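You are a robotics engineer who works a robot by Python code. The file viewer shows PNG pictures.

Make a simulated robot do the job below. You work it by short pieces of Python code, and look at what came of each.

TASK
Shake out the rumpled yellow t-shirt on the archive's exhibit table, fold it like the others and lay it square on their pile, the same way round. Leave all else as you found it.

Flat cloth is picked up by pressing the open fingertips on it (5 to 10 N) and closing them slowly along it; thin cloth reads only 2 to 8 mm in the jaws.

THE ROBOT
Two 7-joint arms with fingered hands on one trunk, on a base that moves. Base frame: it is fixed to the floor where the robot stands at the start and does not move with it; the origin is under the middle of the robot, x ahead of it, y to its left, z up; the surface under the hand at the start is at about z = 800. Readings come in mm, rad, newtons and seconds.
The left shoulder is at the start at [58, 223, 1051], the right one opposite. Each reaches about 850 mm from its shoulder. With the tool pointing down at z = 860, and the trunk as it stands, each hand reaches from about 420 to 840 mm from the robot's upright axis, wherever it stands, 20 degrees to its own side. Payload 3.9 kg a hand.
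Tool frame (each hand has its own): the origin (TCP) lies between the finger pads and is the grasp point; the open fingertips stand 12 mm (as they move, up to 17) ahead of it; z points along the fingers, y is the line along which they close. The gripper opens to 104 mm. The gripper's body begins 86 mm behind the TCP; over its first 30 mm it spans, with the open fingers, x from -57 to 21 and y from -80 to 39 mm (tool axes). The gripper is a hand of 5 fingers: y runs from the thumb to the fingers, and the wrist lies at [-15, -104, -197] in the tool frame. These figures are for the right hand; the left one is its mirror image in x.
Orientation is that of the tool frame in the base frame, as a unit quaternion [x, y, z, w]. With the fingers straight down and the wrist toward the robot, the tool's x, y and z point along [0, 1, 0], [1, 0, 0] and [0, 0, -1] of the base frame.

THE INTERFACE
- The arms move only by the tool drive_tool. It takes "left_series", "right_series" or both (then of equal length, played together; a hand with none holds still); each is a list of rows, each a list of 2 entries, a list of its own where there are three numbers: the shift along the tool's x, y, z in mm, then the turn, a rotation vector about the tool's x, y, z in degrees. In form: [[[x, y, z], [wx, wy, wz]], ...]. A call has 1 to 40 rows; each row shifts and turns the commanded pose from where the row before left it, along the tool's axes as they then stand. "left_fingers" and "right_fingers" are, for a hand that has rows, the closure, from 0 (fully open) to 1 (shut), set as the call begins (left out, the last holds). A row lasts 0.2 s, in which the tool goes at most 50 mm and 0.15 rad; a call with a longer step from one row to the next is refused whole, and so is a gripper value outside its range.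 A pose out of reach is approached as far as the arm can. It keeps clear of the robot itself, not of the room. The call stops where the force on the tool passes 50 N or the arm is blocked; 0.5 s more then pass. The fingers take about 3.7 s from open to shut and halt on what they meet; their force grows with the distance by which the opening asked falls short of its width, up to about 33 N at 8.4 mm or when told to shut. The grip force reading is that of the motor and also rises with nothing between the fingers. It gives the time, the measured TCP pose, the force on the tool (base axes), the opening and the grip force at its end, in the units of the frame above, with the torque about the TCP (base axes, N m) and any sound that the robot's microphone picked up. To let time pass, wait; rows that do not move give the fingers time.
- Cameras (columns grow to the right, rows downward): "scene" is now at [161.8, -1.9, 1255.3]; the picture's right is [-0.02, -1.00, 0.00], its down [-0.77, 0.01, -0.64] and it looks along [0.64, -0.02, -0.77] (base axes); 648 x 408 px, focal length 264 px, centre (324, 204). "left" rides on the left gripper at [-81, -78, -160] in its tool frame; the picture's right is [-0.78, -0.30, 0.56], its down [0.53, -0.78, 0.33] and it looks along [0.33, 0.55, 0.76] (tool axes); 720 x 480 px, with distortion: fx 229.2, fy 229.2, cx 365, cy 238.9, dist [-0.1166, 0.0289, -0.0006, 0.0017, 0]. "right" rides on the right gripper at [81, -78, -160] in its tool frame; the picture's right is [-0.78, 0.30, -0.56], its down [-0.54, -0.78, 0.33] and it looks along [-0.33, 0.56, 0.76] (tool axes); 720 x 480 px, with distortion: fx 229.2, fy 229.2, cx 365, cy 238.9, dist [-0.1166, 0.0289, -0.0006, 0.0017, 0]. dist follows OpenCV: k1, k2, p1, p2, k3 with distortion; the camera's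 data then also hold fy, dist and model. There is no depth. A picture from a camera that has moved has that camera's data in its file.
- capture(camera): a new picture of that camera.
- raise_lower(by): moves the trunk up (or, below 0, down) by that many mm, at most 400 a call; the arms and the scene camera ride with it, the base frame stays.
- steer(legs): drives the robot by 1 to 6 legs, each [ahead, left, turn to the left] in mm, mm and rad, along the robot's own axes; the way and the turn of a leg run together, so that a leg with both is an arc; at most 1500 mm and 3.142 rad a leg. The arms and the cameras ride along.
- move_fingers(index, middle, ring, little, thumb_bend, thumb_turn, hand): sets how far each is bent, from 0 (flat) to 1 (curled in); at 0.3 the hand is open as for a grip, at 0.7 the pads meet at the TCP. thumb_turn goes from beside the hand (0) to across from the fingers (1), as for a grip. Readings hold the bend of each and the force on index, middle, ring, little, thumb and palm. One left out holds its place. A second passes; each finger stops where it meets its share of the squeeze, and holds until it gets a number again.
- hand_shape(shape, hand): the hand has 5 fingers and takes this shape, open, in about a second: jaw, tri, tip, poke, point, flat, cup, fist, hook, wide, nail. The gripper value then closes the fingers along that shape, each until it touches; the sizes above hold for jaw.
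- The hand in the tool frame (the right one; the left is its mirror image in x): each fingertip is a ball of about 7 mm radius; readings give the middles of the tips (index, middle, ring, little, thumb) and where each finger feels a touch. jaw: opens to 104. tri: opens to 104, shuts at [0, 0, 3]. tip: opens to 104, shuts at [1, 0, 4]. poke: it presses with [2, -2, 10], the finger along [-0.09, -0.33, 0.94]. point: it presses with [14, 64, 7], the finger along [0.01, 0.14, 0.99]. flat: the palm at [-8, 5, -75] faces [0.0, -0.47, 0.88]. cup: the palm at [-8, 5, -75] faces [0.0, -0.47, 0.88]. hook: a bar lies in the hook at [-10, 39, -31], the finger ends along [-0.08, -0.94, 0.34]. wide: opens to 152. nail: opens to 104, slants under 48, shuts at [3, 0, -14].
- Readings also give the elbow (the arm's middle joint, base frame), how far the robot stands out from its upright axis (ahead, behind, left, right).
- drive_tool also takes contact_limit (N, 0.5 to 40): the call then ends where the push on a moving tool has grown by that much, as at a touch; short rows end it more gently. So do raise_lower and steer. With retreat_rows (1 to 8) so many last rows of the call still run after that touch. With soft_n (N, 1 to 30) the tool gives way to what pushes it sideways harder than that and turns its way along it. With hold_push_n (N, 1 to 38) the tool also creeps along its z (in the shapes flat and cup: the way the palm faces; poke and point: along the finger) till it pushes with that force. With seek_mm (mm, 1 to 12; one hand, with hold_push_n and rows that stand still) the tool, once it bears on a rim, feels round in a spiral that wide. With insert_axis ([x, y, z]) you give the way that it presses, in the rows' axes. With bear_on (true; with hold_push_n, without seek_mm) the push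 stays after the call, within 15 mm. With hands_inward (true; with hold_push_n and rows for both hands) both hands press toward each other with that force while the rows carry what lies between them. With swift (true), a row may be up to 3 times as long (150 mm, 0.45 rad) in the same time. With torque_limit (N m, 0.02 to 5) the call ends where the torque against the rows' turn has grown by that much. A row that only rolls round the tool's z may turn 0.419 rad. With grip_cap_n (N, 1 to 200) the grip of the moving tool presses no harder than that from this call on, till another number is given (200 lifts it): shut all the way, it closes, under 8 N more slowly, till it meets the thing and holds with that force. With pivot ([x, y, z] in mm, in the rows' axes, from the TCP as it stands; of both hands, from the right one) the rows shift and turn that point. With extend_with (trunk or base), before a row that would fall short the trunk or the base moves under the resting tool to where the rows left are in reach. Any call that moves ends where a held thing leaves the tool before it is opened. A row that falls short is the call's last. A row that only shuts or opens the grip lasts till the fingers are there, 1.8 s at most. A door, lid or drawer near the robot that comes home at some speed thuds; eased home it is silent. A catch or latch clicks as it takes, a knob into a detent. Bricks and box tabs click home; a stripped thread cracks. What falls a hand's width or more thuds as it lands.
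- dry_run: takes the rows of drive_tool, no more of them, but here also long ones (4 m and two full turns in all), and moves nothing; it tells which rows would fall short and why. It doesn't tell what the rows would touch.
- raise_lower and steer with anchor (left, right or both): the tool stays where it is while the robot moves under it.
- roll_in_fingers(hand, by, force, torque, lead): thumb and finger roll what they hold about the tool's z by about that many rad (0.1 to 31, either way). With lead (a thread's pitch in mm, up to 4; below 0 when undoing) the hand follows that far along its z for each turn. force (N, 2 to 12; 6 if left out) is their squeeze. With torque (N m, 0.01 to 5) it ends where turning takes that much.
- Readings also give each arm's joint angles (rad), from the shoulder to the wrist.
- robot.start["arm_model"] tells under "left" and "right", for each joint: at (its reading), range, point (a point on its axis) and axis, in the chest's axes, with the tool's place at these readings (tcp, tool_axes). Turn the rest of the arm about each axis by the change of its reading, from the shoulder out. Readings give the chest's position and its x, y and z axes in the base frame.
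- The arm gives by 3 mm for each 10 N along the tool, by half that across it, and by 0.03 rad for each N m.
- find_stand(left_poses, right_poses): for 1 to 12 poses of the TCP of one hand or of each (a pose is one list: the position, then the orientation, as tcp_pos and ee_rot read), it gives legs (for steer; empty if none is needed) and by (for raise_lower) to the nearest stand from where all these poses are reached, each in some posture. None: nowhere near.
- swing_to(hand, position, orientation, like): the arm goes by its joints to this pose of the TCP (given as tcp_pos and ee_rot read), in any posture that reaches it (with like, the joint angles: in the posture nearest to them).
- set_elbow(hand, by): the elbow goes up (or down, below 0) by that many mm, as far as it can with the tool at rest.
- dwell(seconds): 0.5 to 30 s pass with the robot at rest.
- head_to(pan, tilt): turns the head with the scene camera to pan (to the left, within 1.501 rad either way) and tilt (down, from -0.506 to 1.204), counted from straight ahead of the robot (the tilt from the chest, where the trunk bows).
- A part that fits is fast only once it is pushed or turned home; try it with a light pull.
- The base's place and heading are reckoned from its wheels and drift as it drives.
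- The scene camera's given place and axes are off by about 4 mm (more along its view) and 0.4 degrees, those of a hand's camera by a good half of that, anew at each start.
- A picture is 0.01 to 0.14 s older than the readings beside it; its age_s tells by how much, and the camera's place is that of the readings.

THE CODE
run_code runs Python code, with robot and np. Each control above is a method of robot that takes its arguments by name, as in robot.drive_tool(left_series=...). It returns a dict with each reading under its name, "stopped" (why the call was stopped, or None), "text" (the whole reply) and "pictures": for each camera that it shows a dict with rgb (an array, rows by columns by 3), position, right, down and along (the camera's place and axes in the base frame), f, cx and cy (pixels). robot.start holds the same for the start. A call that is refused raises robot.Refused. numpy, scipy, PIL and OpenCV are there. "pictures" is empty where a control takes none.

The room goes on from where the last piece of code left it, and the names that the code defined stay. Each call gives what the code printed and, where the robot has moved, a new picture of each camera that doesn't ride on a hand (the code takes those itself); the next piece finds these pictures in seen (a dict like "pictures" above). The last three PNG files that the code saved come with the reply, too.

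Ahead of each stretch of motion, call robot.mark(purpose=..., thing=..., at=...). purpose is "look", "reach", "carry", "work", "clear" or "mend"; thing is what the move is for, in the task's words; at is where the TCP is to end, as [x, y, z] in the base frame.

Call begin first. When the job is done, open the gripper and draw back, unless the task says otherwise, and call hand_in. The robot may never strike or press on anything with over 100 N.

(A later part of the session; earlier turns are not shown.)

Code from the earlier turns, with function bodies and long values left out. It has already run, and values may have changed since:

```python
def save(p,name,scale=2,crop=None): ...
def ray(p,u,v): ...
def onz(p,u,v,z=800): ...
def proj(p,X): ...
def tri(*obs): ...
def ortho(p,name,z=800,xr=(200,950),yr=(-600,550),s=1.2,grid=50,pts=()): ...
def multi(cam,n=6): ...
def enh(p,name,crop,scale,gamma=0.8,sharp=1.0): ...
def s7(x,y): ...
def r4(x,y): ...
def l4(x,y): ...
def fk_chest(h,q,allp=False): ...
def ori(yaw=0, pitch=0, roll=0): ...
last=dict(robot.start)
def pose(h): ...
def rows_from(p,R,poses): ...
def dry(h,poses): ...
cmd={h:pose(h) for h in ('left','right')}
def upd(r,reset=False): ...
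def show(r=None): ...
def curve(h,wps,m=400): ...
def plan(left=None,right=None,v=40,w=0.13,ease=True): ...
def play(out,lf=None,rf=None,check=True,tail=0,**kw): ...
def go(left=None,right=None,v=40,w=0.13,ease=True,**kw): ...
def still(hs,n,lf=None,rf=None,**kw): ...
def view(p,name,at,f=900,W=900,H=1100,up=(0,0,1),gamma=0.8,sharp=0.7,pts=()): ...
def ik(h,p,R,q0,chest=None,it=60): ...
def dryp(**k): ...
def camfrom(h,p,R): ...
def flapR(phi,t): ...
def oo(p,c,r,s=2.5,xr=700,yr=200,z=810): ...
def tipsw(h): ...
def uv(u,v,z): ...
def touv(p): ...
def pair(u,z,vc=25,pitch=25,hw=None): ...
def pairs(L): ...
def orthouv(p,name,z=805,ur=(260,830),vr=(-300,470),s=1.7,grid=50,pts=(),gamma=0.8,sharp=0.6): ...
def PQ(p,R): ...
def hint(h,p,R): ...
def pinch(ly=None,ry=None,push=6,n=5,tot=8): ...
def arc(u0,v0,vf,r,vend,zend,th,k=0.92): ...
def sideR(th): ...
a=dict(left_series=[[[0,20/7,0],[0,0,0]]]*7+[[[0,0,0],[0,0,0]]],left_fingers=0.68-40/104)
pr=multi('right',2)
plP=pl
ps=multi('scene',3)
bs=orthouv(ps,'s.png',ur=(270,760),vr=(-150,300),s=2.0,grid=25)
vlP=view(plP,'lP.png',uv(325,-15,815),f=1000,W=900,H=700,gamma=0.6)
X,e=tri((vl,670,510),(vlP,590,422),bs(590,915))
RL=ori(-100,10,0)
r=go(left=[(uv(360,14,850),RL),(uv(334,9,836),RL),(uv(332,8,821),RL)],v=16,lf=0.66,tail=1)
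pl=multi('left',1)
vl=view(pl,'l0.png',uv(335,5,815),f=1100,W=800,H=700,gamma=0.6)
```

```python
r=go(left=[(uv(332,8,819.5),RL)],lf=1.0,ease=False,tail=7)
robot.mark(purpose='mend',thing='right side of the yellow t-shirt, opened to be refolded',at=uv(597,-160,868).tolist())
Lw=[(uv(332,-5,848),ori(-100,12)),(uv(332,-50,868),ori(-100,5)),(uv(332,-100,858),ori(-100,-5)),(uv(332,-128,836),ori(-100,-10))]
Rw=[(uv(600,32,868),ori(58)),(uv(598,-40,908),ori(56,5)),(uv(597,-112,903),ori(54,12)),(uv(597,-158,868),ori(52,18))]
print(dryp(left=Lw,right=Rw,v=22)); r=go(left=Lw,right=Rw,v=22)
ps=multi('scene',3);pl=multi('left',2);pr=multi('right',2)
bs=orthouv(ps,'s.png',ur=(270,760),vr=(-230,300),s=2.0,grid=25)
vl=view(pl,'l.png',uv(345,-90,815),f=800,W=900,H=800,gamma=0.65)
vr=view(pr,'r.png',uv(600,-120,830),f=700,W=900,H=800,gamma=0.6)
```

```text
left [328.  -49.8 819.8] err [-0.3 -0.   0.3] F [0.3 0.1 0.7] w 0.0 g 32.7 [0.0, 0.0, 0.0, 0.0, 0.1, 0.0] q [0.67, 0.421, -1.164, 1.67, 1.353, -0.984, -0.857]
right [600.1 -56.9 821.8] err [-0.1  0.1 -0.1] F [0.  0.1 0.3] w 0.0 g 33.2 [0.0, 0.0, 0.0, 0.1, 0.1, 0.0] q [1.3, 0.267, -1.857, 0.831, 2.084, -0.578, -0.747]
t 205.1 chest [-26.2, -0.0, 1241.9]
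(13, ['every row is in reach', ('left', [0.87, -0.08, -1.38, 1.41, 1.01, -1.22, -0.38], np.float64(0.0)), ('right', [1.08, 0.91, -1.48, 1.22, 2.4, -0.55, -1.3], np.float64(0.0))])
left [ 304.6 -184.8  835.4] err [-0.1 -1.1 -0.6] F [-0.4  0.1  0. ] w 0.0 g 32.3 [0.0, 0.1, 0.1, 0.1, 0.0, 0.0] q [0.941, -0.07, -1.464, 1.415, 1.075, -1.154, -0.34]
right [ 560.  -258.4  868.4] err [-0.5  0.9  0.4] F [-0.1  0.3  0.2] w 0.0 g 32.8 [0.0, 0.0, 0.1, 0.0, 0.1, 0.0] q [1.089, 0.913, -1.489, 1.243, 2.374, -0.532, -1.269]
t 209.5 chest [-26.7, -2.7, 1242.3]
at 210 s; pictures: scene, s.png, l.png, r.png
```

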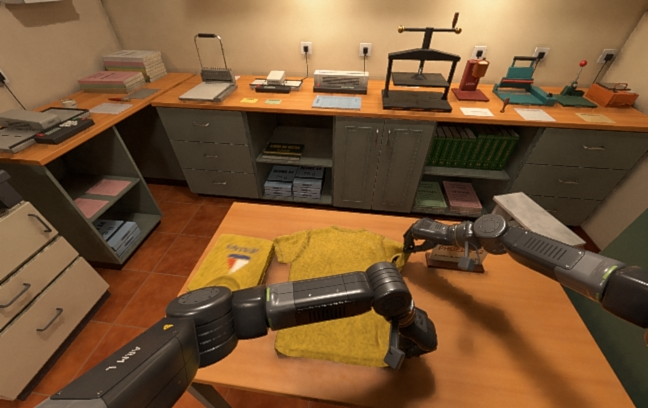

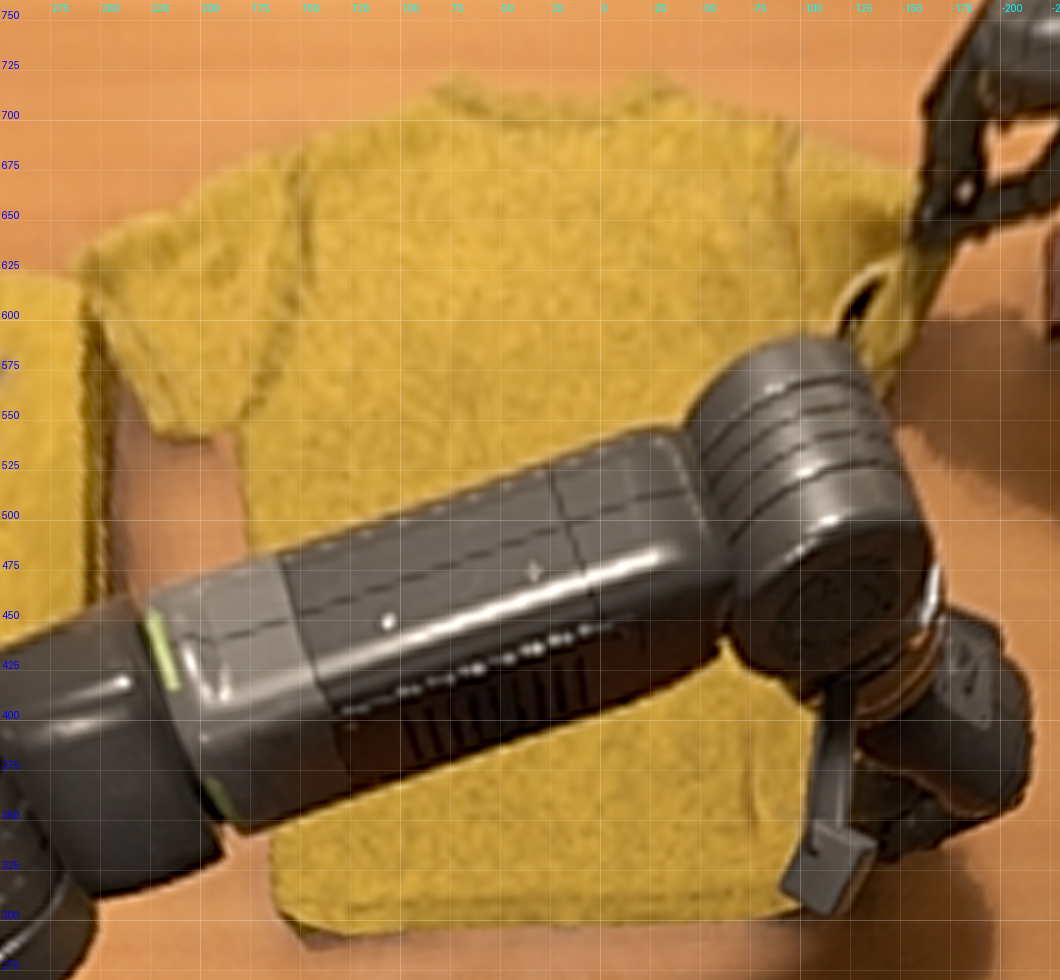

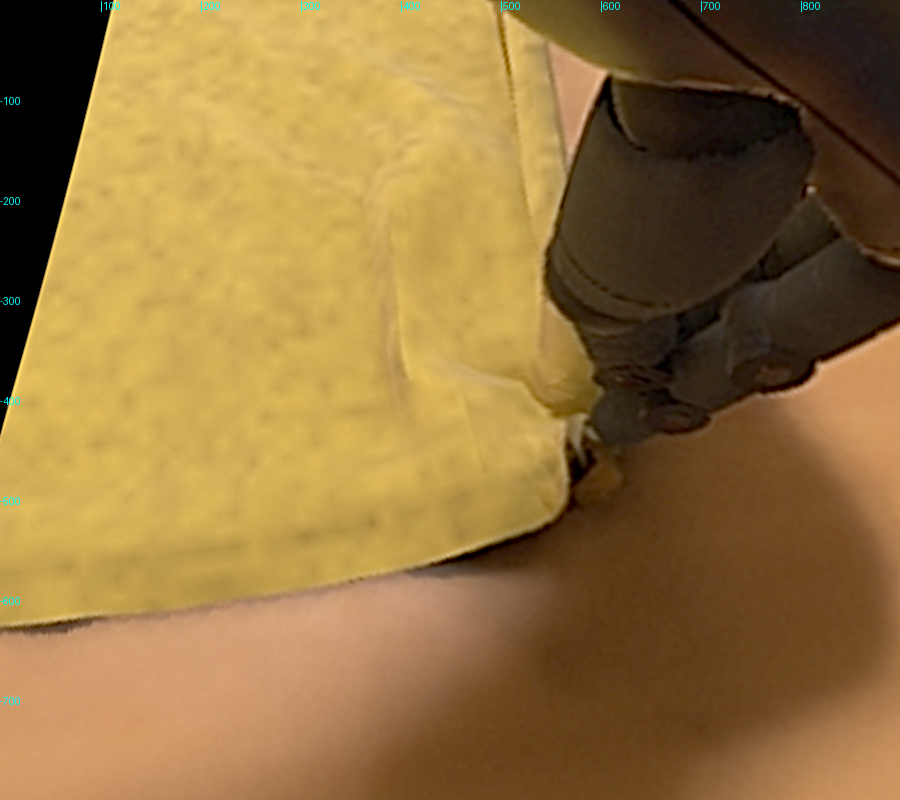

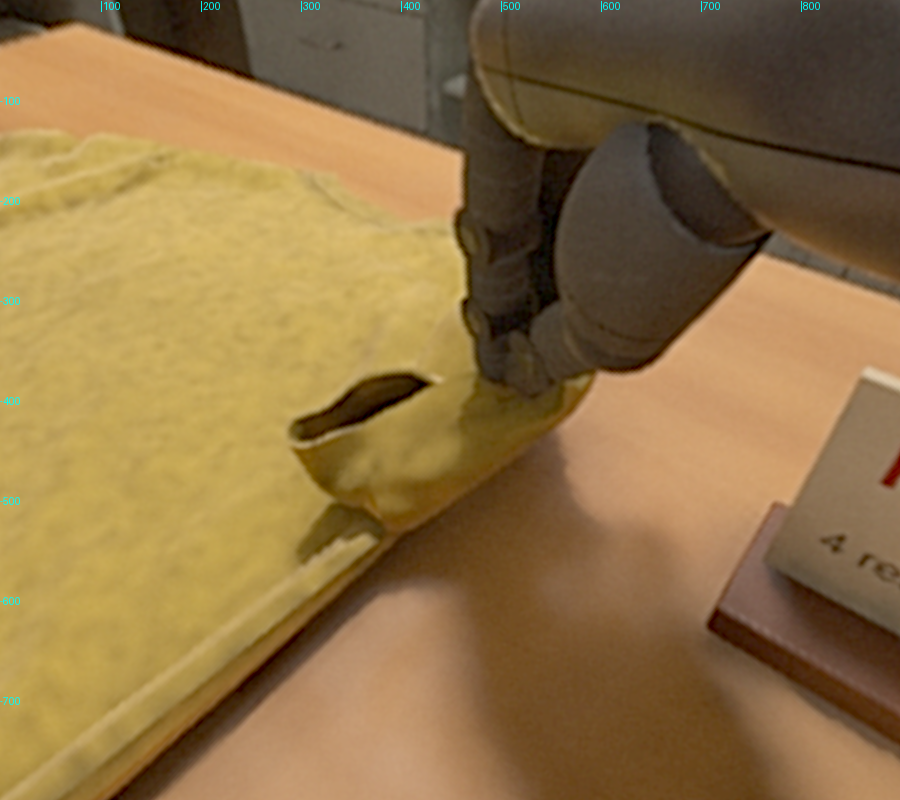

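```python
robot.mark(purpose='work',thing='fold the right side of the yellow t-shirt in',at=uv(594,40,825).tolist())
Lw=[(uv(332,-110,850),ori(-99,-3)),(uv(331,-85,856),ori(-98,5)),(uv(330,-60,847),ori(-97,14)),(uv(329,-46,832),ori(-96,20)),(uv(329,-43,820),ori(-96,22))]
Rw=[(uv(597,-122,899),ori(54,12)),(uv(596,-66,912),ori(58,5)),(uv(595,-8,893),ori(62,0)),(uv(594,28,855),ori(64,-3)),(uv(594,38,826),ori(65,-4))]
print(dryp(left=Lw,right=Rw,v=20)); r=go(left=Lw,right=Rw,v=20)
ps=multi('scene',3);pl=multi('left',2);pr=multi('right',2)
bs=orthouv(ps,'s.png',ur=(270,760),vr=(-150,300),s=2.0,grid=25)
vl=view(pl,'l.png',uv(345,-50,815),f=800,W=900,H=800,gamma=0.65)
br=orthouv(pr,'r.png',z=810,ur=(440,760),vr=(-120,180),s=3,grid=20)
```

```text
(13, ['every row is in reach', ('left', [0.64, 0.4, -1.24, 1.62, 1.52, -0.72, -0.97], np.float64(0.0)), ('right', [1.31, 0.24, -1.84, 0.77, 2.09, -0.71, -0.87], np.float64(0.0))])
left [316.3 -99.3 819.9] err [-0.2  0.2 -0.1] F [-0.1  0.2  0.9] w 0.0 g 32.9 [0.0, 0.0, 0.0, 0.0, 0.1, 0.1] q [0.663, 0.403, -1.269, 1.628, 1.517, -0.698, -0.948]
right [591.2 -64.7 826.7] err [-0.4  1.   0.7] F [0.  0.2 0.2] w 0.0 g 33.2 [0.0, 0.1, 0.0, 0.0, 0.0, 0.1] q [1.309, 0.26, -1.824, 0.813, 2.051, -0.702, -0.831]
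t 213.3 chest [-26.2, -0.1, 1241.7]
at 213 s; pictures: scene, s.png, l.png, r.png
```

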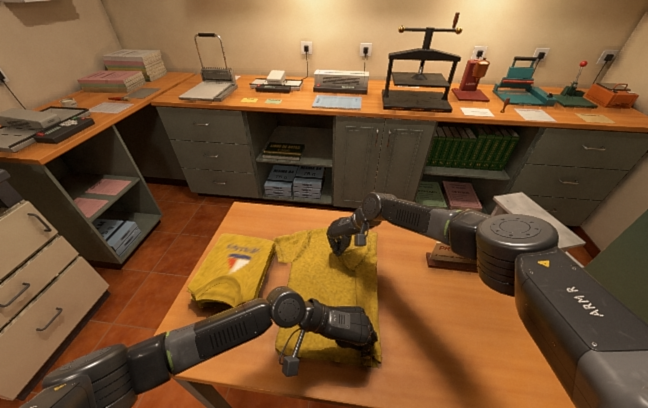

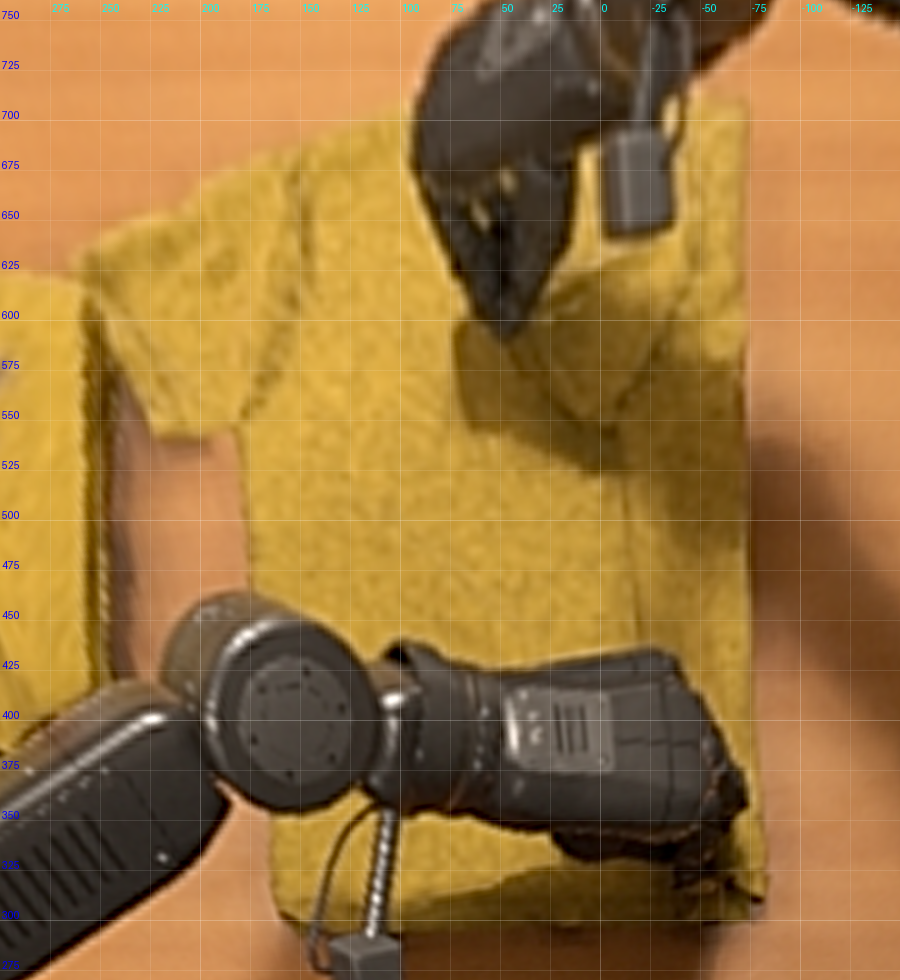

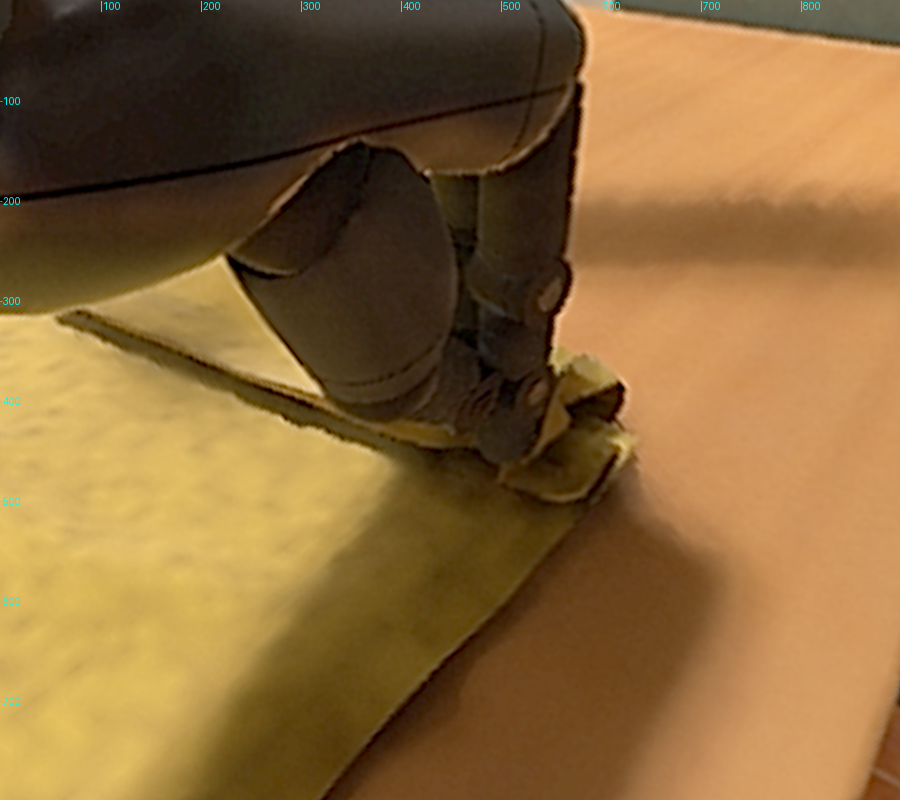

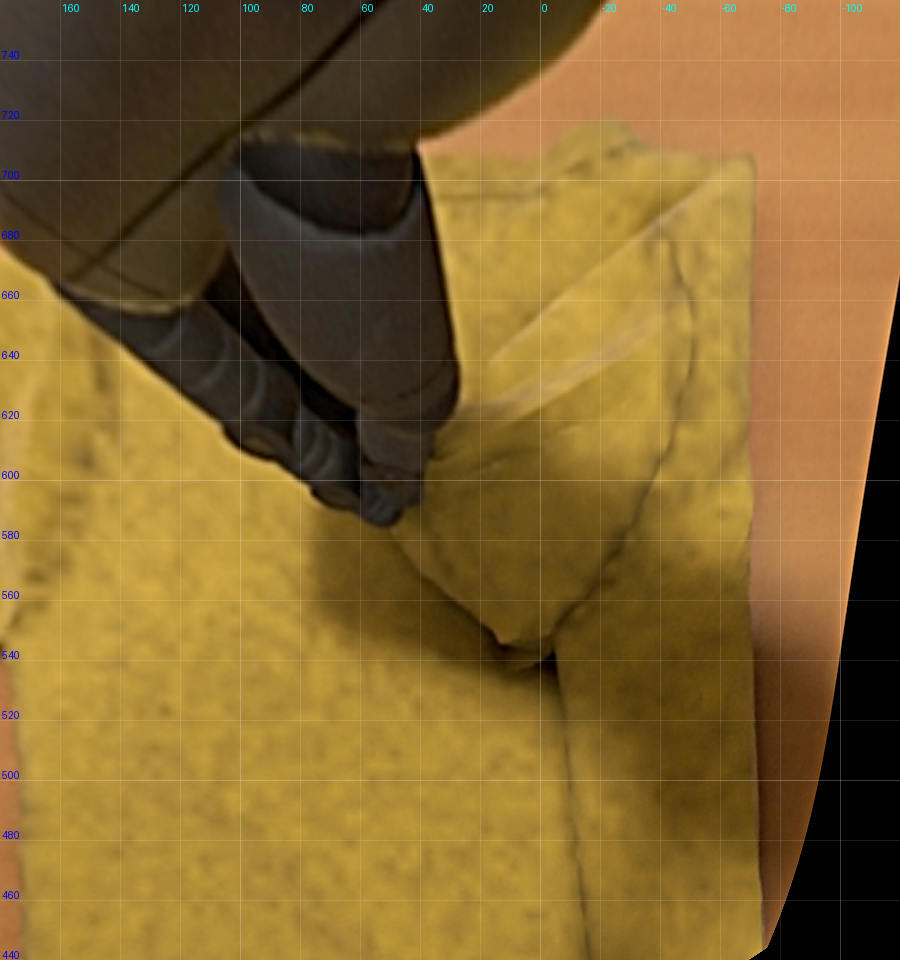

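```python
robot.mark(purpose='clear',thing='folded right side of the yellow t-shirt',at=uv(480,20,930).tolist())
pL,RL=cmd['left'];pR,RR=cmd['right']
r=go(left=[(pL+[0,0,4],RL)],right=[(pR+[0,0,0],RR)],lf=0.82,rf=0.8,ease=False,tail=3)
robot.mark(purpose='reach',thing='left sleeve and hem corner of the yellow t-shirt',at=uv(620,245,900).tolist())
k=dict(left=[(uv(330,-35,855),RL),(uv(400,130,935),ori(-85,10,0)),(uv(500,250,950),ori(-75,0,0))],right=[(uv(592,38,865),RR),(uv(500,-30,930),ori(65,0,0)),(uv(350,-10,930),ori(78,0,0))],v=35)
print(dryp(**k)); r=go(**k,lf=0.72,rf=0.72)
ps=multi('scene',3); bs=orthouv(ps,'s.png',ur=(270,760),vr=(-150,300),s=2.0,grid=25)
r=robot.raise_lower(by=-230,anchor='both'); upd(r,True); show(r); print(last['chest axes'])
```

```text
left [317.1 -99.6 823.7] err [ 0.6 -0.1 -0.3] F [-0.1 -0.2 -0.4] w 19.8 g 0.1 [0.0, 0.1, 0.1, 0.1, 0.0, 0.0] q [0.668, 0.405, -1.267, 1.637, 1.513, -0.702, -0.935]
right [591.2 -64.8 826.8] err [-0.4  0.9  0.8] F [0.  0.2 0.2] w 22.1 g 8.6 [0.1, 0.0, 0.0, 0.0, 0.0, 0.0] q [1.309, 0.26, -1.824, 0.813, 2.051, -0.702, -0.831]
t 214.5 chest [-26.2, -0.2, 1241.7]
(13, ['every row is in reach', ('left', [1.13, 0.66, -1.11, 1.32, 1.65, -1.18, -0.82], np.float64(0.0)), ('right', [1.72, 0.75, -2.15, 2.11, 1.4, -0.46, 0.0], np.float64(0.0))])
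left [535.2 159.5 950.4] err [-0.6  0.1  0.4] F [-0.3 -0.5  0.2] w 28.8 g 0.1 [0.0, 0.0, 0.0, 0.0, 0.1, 0.0] q [1.131, 0.67, -1.119, 1.337, 1.648, -1.171, -0.813]
right [342.  -69.9 930.5] err [-0.9  0.7  0.5] F [0.1 0.  0.2] w 28.6 g 0.0 [0.1, 0.1, 0.1, 0.0, 0.1, 0.0] q [1.705, 0.759, -2.133, 2.119, 1.367, -0.476, 0.033]
t 218.0 chest [-26.4, 0.1, 1242.6]
left [535.2 159.7 951.5] err [0. 0. 0.] F [-0.4  0.1 -0.1] w 28.8 g 0.1 [0.0, 0.0, 0.0, 0.0, 0.0, 0.0] q [1.724, 0.742, -0.911, 1.6, 1.792, -1.58, -0.408]
right [342.7 -69.6 931.1] err [0. 0. 0.] F [-0.1  0.2  0.1] w 28.6 g 0.0 [0.0, 0.1, 0.1, 0.0, 0.0, 0.0] q [2.412, 0.908, -1.679, 2.316, 2.049, -0.949, 0.044]
t 222.2 chest [44.0, 0.1, 1003.2]
[[0.9686, 0.0, -0.2488], [0.0, 1.0, -0.0001], [0.2488, 0.0001, 0.9686]]
at 222 s; pictures: scene, s.png
```

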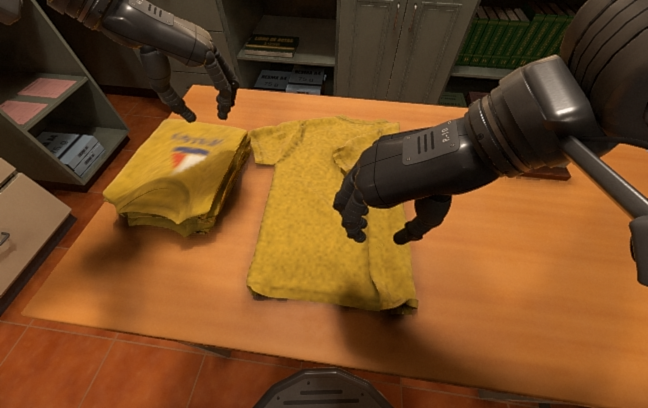

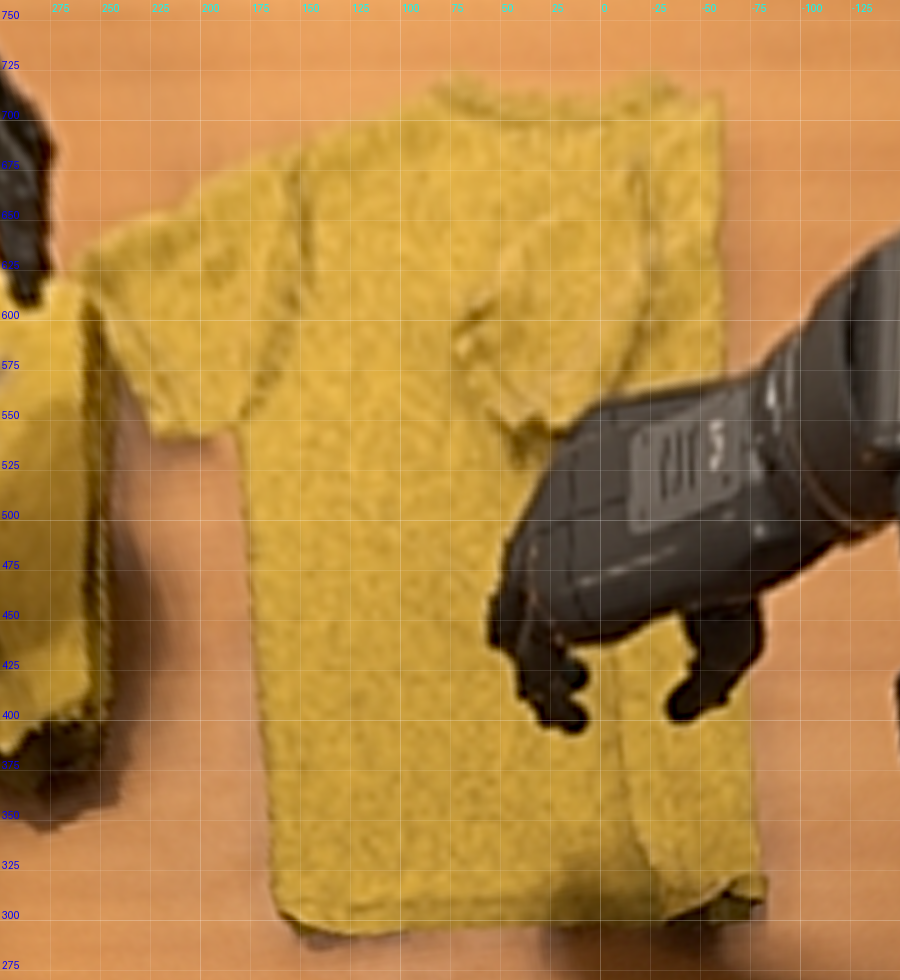

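```python
RL=ori(-82,0,0); RR=ori(84,0,0)
def sideL(th):
    s=th/180
    return (arc(620,237,116,127,3,824,th),ori(-82-8*s,-5*s,0)),(arc(330,148,98,53,63,819,th),ori(84,22*s,0))
A=[sideL(t) for t in (12,25,40,60,80,100,120,140,160,180)]
k=dict(left=[(uv(600,248,925),RL),(uv(621,246,880),RL)],right=[(uv(335,110,900),RR),(uv(330,157,865),RR)],v=30)
print(dryp(left=k['left']+[(uv(620,245,812),RL)]+[a[0] for a in A],right=k['right']+[(uv(330,157,812),RR)]+[a[1] for a in A]))
print(dryp(**k))
```

```text
(17, ['every row is in reach', ('left', [1.72, -0.07, -1.15, 0.78, 1.58, -1.39, -0.77], np.float64(0.0)), ('right', [2.08, 0.85, -1.98, 2.42, 1.28, -0.28, 0.27], np.float64(0.0))])
(7, ['every row is in reach', ('left', [1.73, 0.42, -1.0, 0.94, 1.7, -1.56, -0.91], np.float64(0.0)), ('right', [2.3, 0.3, -1.8, 2.07, 1.75, -0.67, 0.31], np.float64(0.0))])
at 222 s; pictures: scene
```

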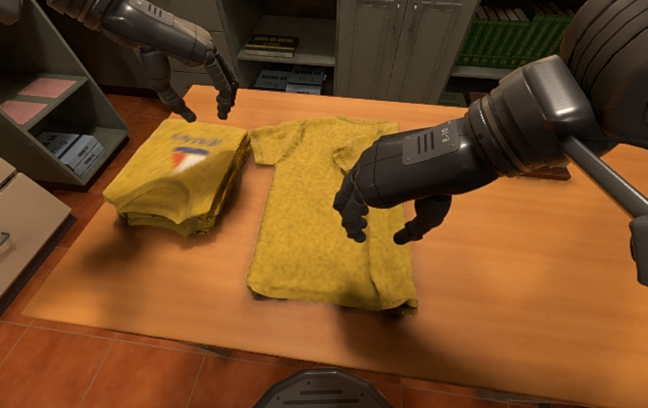

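```python
r=go(**k); print(last['left_elbow'],last['right_elbow'])
plQ=multi('left',3);prQ=multi('right',3)
bl=orthouv(plQ,'l.png',z=805,ur=(520,720),vr=(130,330),s=4.5,grid=10); br=orthouv(prQ,'r.png',z=805,ur=(270,410),vr=(70,250),s=5.5,grid=10)
vl=view(plQ,'l2.png',uv(610,235,820),f=1000,W=800,H=700,gamma=0.7)
```

```text
left [654.7 134.9 878.6] err [ 0.4  0.5 -1.4] F [-0.5  0.1  0.2] w 28.8 g 0.1 [0.0, 0.0, 0.0, 0.0, 0.1, 0.0] q [1.721, 0.417, -0.986, 0.949, 1.693, -1.566, -0.904]
right [352.1  97.6 863.6] err [-0.1  0.3 -1.4] F [-0.1  0.4  0.2] w 28.6 g 0.1 [0.1, 0.0, 0.0, 0.0, 0.0, 0.0] q [2.302, 0.305, -1.801, 2.08, 1.754, -0.661, 0.316]
t 224.8 chest [44.7, 0.7, 1003.3]
[386.0, 341.0, 975.0] [364.0, -303.0, 1138.0]
at 225 s; pictures: scene, l.png, r.png, l2.png
```

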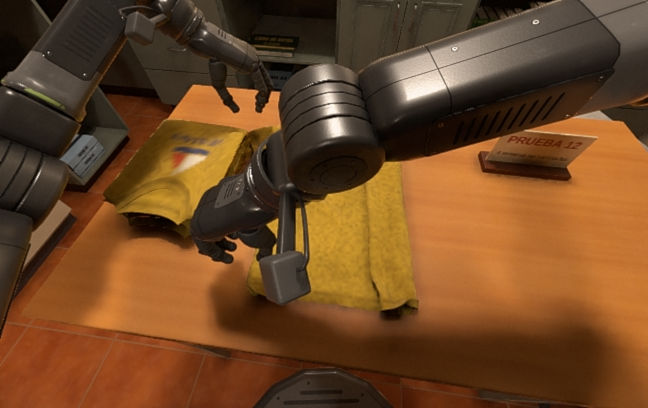

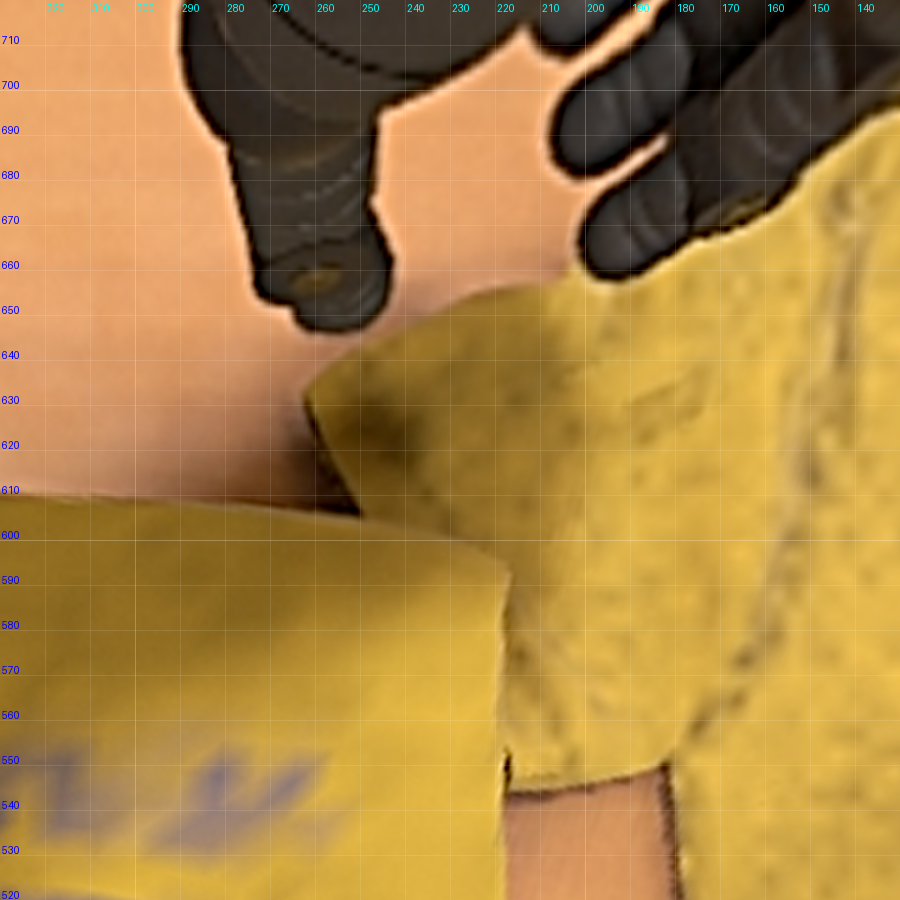

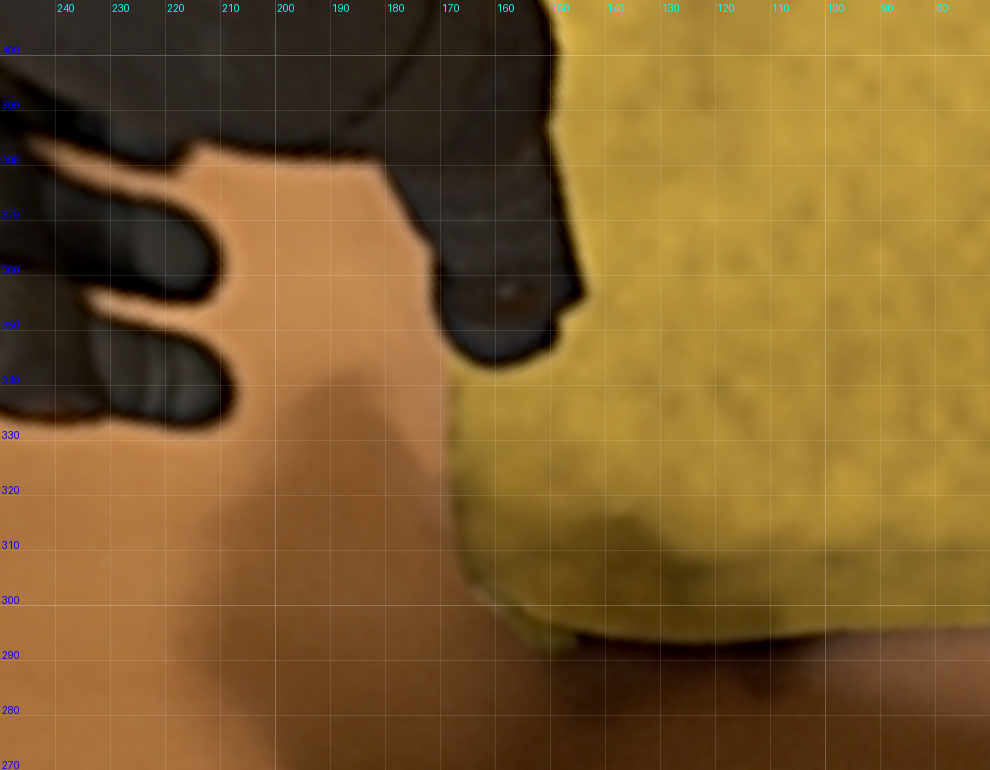

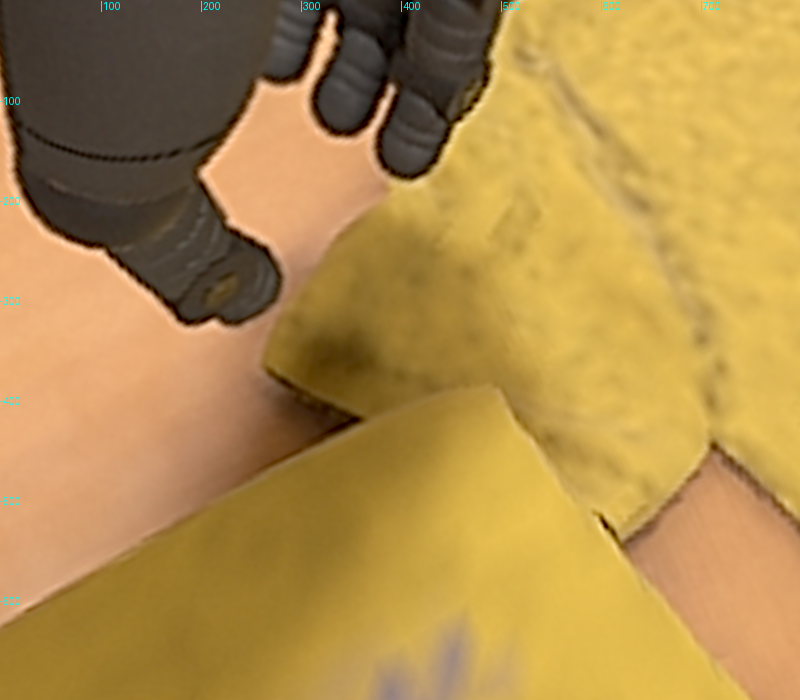

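```python
r=robot.set_elbow(hand='left',by=50); upd(r); print(last['left_elbow'],last['left_joint angles'])
r=go(left=[(uv(624,249,828),RL)],right=[(uv(325,160,828),RR)],v=18,lf=0.73,rf=0.74)
r=go(left=[(uv(624,249,808),RL)],right=[(uv(325,160,808),RR)],v=3,ease=False,contact_limit=4)
r=still(['left','right'],3,hold_push_n=6); print(last['left_elbow'],last['right_elbow'])
for h in ('left','right'): print(np.array([touv(t) for t in tipsw(h)]))
pl=multi('left',2);pr=multi('right',2)
vl=view(pl,'l.png',uv(624,245,815),f=1100,W=800,H=700,gamma=0.6)
vr=view(pr,'r.png',uv(325,160,815),f=1100,W=800,H=700,gamma=0.6)
```

```text
[378.0, 357.0, 1026.0] [1.918, 0.48, -1.457, 0.949, 2.077, -1.372, -0.965]
left [657.9 136.7 827.5] err [ 0.1 -0.2 -0.5] F [0.  0.4 0.3] w 29.1 g 0.0 [0.1, 0.0, 0.0, 0.0, 0.1, 0.0] q [1.824, 0.492, -1.447, 0.967, 2.039, -1.309, -1.005]
right [347.4 101.  826.7] err [-0.4 -0.1 -1.3] F [-0.3  0.2  0.2] w 28.1 g 0.0 [0.0, 0.0, 0.0, 0.1, 0.1, 0.1] q [2.274, 0.264, -1.885, 2.108, 1.604, -0.581, 0.428]
t 227.1 chest [45.0, 1.0, 1002.8]
STOPPED stopped in row 7 (right hand): the force on the tool changed by as much as was asked; the commanded pose now lies on the row's line, as far along as the tool got
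left [658.1 135.6 812.7] err [0. 0. 0.] F [-0.1  0.7  1.8] w 28.6 g 0.0 [0.0, 0.1, 0.0, 0.0, 0.1, 0.0] q [1.794, 0.49, -1.44, 0.965, 2.026, -1.292, -1.018]
right [347.6 101.1 813. ] err [0. 0. 0.] F [-0.1 -0.2  1.9] w 27.8 g 0.1 [0.0, 0.1, 0.2, 0.1, 0.0, 0.1] q [2.248, 0.253, -1.906, 2.108, 1.546, -0.569, 0.459]
t 229.1 chest [44.5, 0.8, 1002.7]
left [658.  136.2 812.3] err [0. 0. 0.] F [-0.3 -0.3  5.3] w 29.1 g 0.1 [0.1, 0.0, 0.1, 0.0, 0.1, 0.0] q [1.789, 0.492, -1.436, 0.963, 2.028, -1.29, -1.023]
right [347.  101.3 813.1] err [0. 0. 0.] F [-0.1 -0.7  8.8] w 25.3 g 0.1 [0.0, 0.0, 0.0, 0.0, 0.0, 0.0] q [2.246, 0.251, -1.908, 2.107, 1.541, -0.569, 0.461]
t 230.1 chest [43.5, 0.4, 1003.1]
[378.0, 360.0, 988.0] [376.0, -286.0, 1121.0]
[[625.8 227.  808.9]
 [641.5 232.1 808.1]
 [657.9 235.7 812.6]
 [673.1 238.5 824. ]
 [618.5 268.4 809.5]]
[[316.4 180.1 809.5]
 [334.1 181.6 809.2]
 [349.  183.3 812.9]
 [365.7 185.5 825.2]
 [325.5 138.3 809.2]]
at 230 s; pictures: scene, l.png, r.png
```

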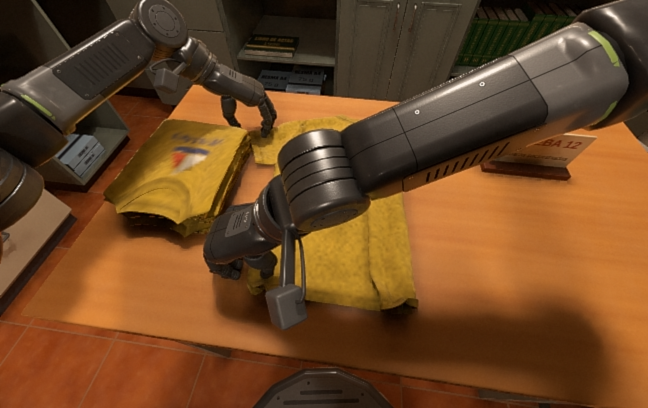

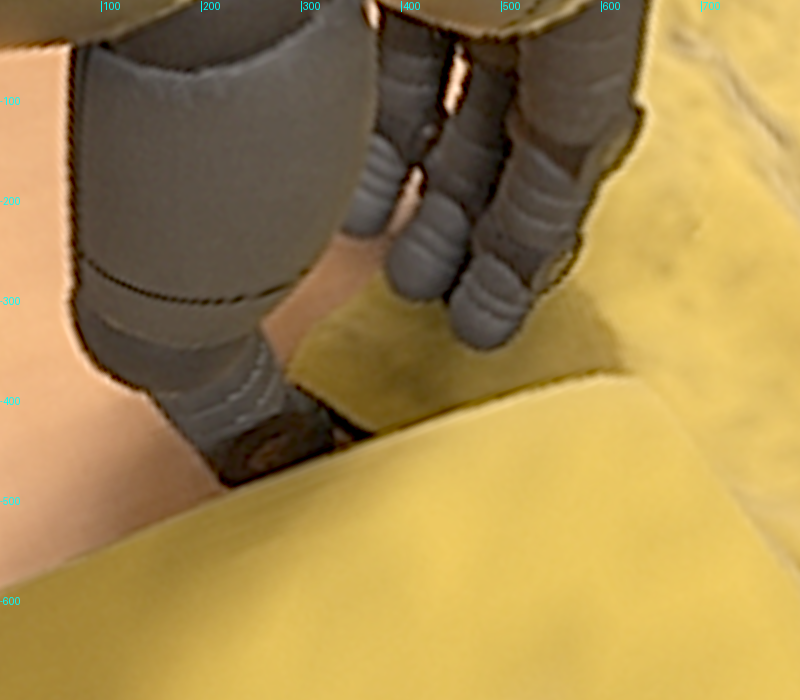

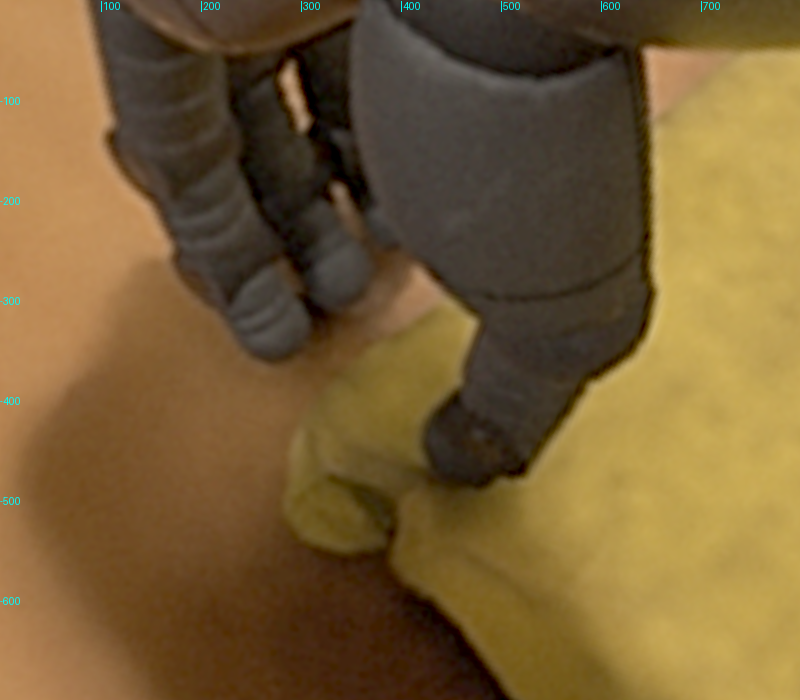

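```python
r=pinch(9,-9)
pL=touv(pose('left')[0]);pR=touv(pose('right')[0])
def sideL(th):
    s=th/180
    return (arc(pL[0]-8*s,pL[1],116,128,4,828,th),ori(-82-10*s,-5*s,0)),(arc(pR[0]+3*s,pR[1],98,53,58,820,th),ori(84,22*s,0))
A=[sideL(t) for t in (12,25,40,60,80,100,120,140,160,180)]
robot.mark(purpose='work',thing='fold the left side of the yellow t-shirt in',at=A[-1][0][0].tolist())
r=go(left=[a[0] for a in A[:4]],right=[a[1] for a in A[:4]],v=17)
pl=multi('left',1);pr=multi('right',1);ps=multi('scene',1)
vl=view(pl,'l.png',uv(620,160,850),f=700,W=900,H=800,gamma=0.7)
vr=view(pr,'r.png',uv(335,120,830),f=900,W=800,H=700,gamma=0.6)
```

```text
left [659.7 127.4 812.9] err [0. 0. 0.] F [-1.7 -0.1  7.2] w 0.0 g 33.2 [0.0, 0.0, 0.1, 0.0, 0.0, 0.0] q [1.792, 0.471, -1.435, 0.955, 2.019, -1.286, -1.011]
right [346.6  92.3 812.6] err [0. 0. 0.] F [1.1 0.2 4.7] w 0.0 g 32.8 [0.1, 0.0, 0.0, 0.0, 0.1, 0.0] q [2.246, 0.283, -1.911, 2.131, 1.534, -0.569, 0.457]
t 232.3 chest [44.0, 0.4, 1002.9]
left [627.6 240.  812.9]
right [325.3 151.1 812.6]
left [645.5  65.2 909.4] err [-0.5  0.4 -3.5] F [-0.3  0.3 -0.5] w 0.0 g 32.9 [0.0, 0.1, 0.0, 0.0, 0.0, 0.0] q [1.962, 0.335, -1.419, 0.922, 2.026, -1.403, -0.873]
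right [342.2  64.2 849.5] err [-0.4  0.4 -1. ] F [0.1 0.3 0.1] w 0.0 g 32.8 [0.0, 0.1, 0.0, 0.0, 0.0, 0.1] q [2.276, 0.469, -1.864, 2.255, 1.543, -0.531, 0.421]
t 235.3 chest [44.9, 0.3, 1002.6]
at 235 s; pictures: scene, l.png, r.png
```

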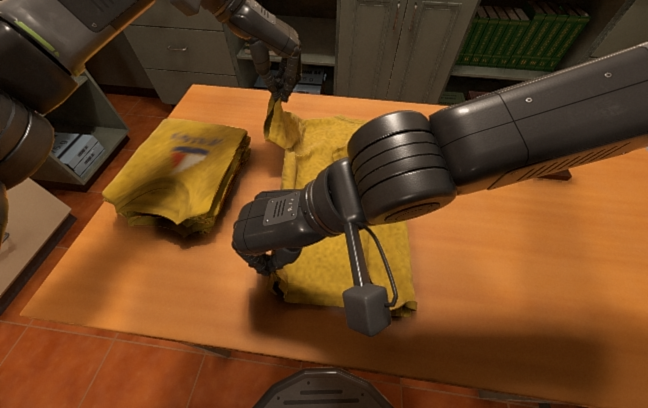

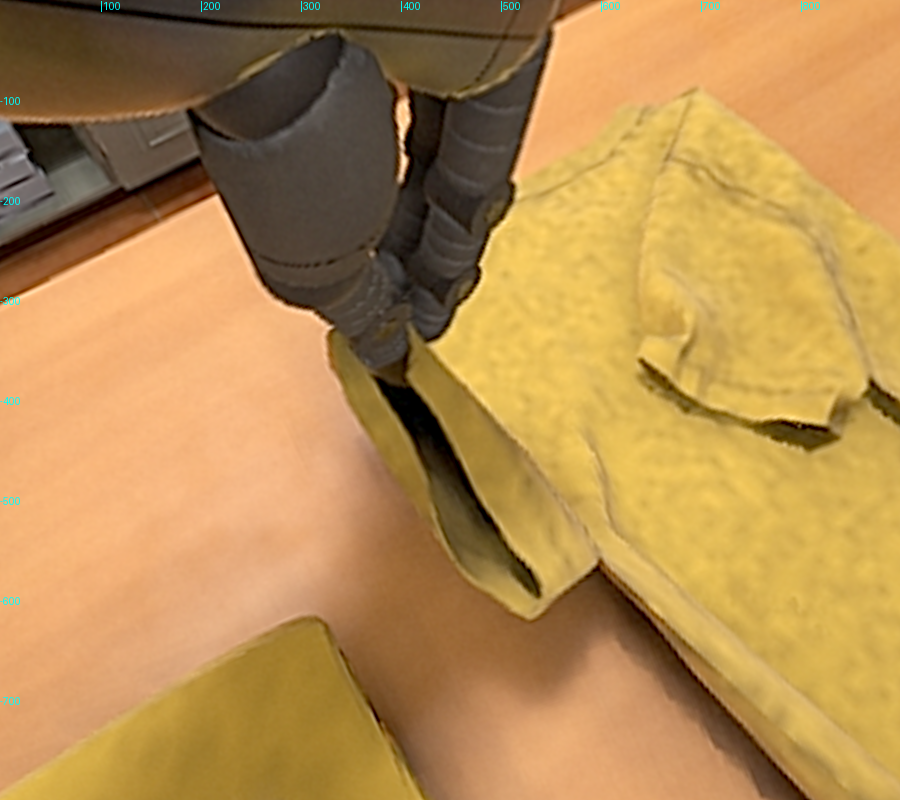

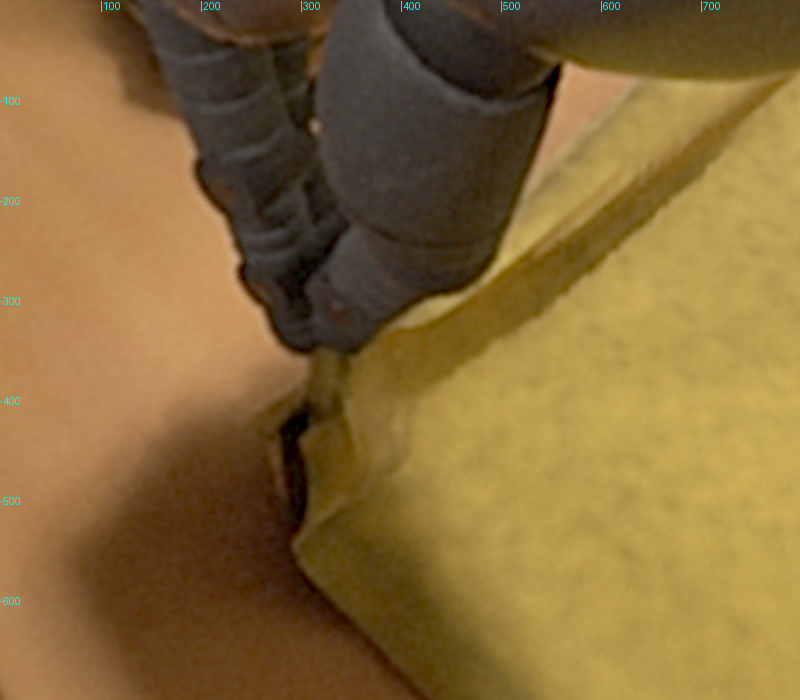

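```python
Lw=[a[0] for a in A[4:8]]+[(uv(620,22,866),A[8][0][1]),(uv(620,14,832),A[9][0][1])]
Rw=[a[1] for a in A[4:8]]+[(uv(328,66,834),A[8][1][1]),(uv(328,64,821),A[9][1][1])]
print(dryp(left=Lw,right=Rw,v=20)); r=go(left=Lw,right=Rw,v=20)
ps=multi('scene',2);pl=multi('left',2);pr=multi('right',2)
bs=orthouv(ps,'s.png',ur=(270,760),vr=(-150,300),s=2.0,grid=25)
bl=orthouv(pl,'l.png',z=808,ur=(440,760),vr=(-100,200),s=3,grid=20)
br=orthouv(pr,'r.png',z=808,ur=(270,560),vr=(-100,200),s=3,grid=20)
```

```text
(12, ['every row is in reach', ('left', [1.87, -0.02, -1.5, 0.78, 1.96, -1.27, -0.84], np.float64(0.0)), ('right', [2.06, 0.85, -1.96, 2.43, 1.27, -0.3, 0.29], np.float64(0.0))])
left [612.9 -94.2 827.4] err [-0.1 -0.3 -4.6] F [-0.1 -0.1 -0.3] w 0.0 g 32.6 [0.0, 0.0, 0.0, 0.1, 0.0, 0.1] q [1.864, -0.014, -1.494, 0.805, 1.944, -1.267, -0.826]
right [333.7   5.8 820.2] err [-0.4 -0.3 -0.8] F [-0.2  0.   0.9] w 0.0 g 33.6 [0.0, 0.0, 0.0, 0.0, 0.0, 0.1] q [2.059, 0.848, -1.951, 2.436, 1.241, -0.312, 0.319]
t 238.9 chest [44.3, -1.3, 1003.3]
at 239 s; pictures: scene, s.png, l.png, r.png
```

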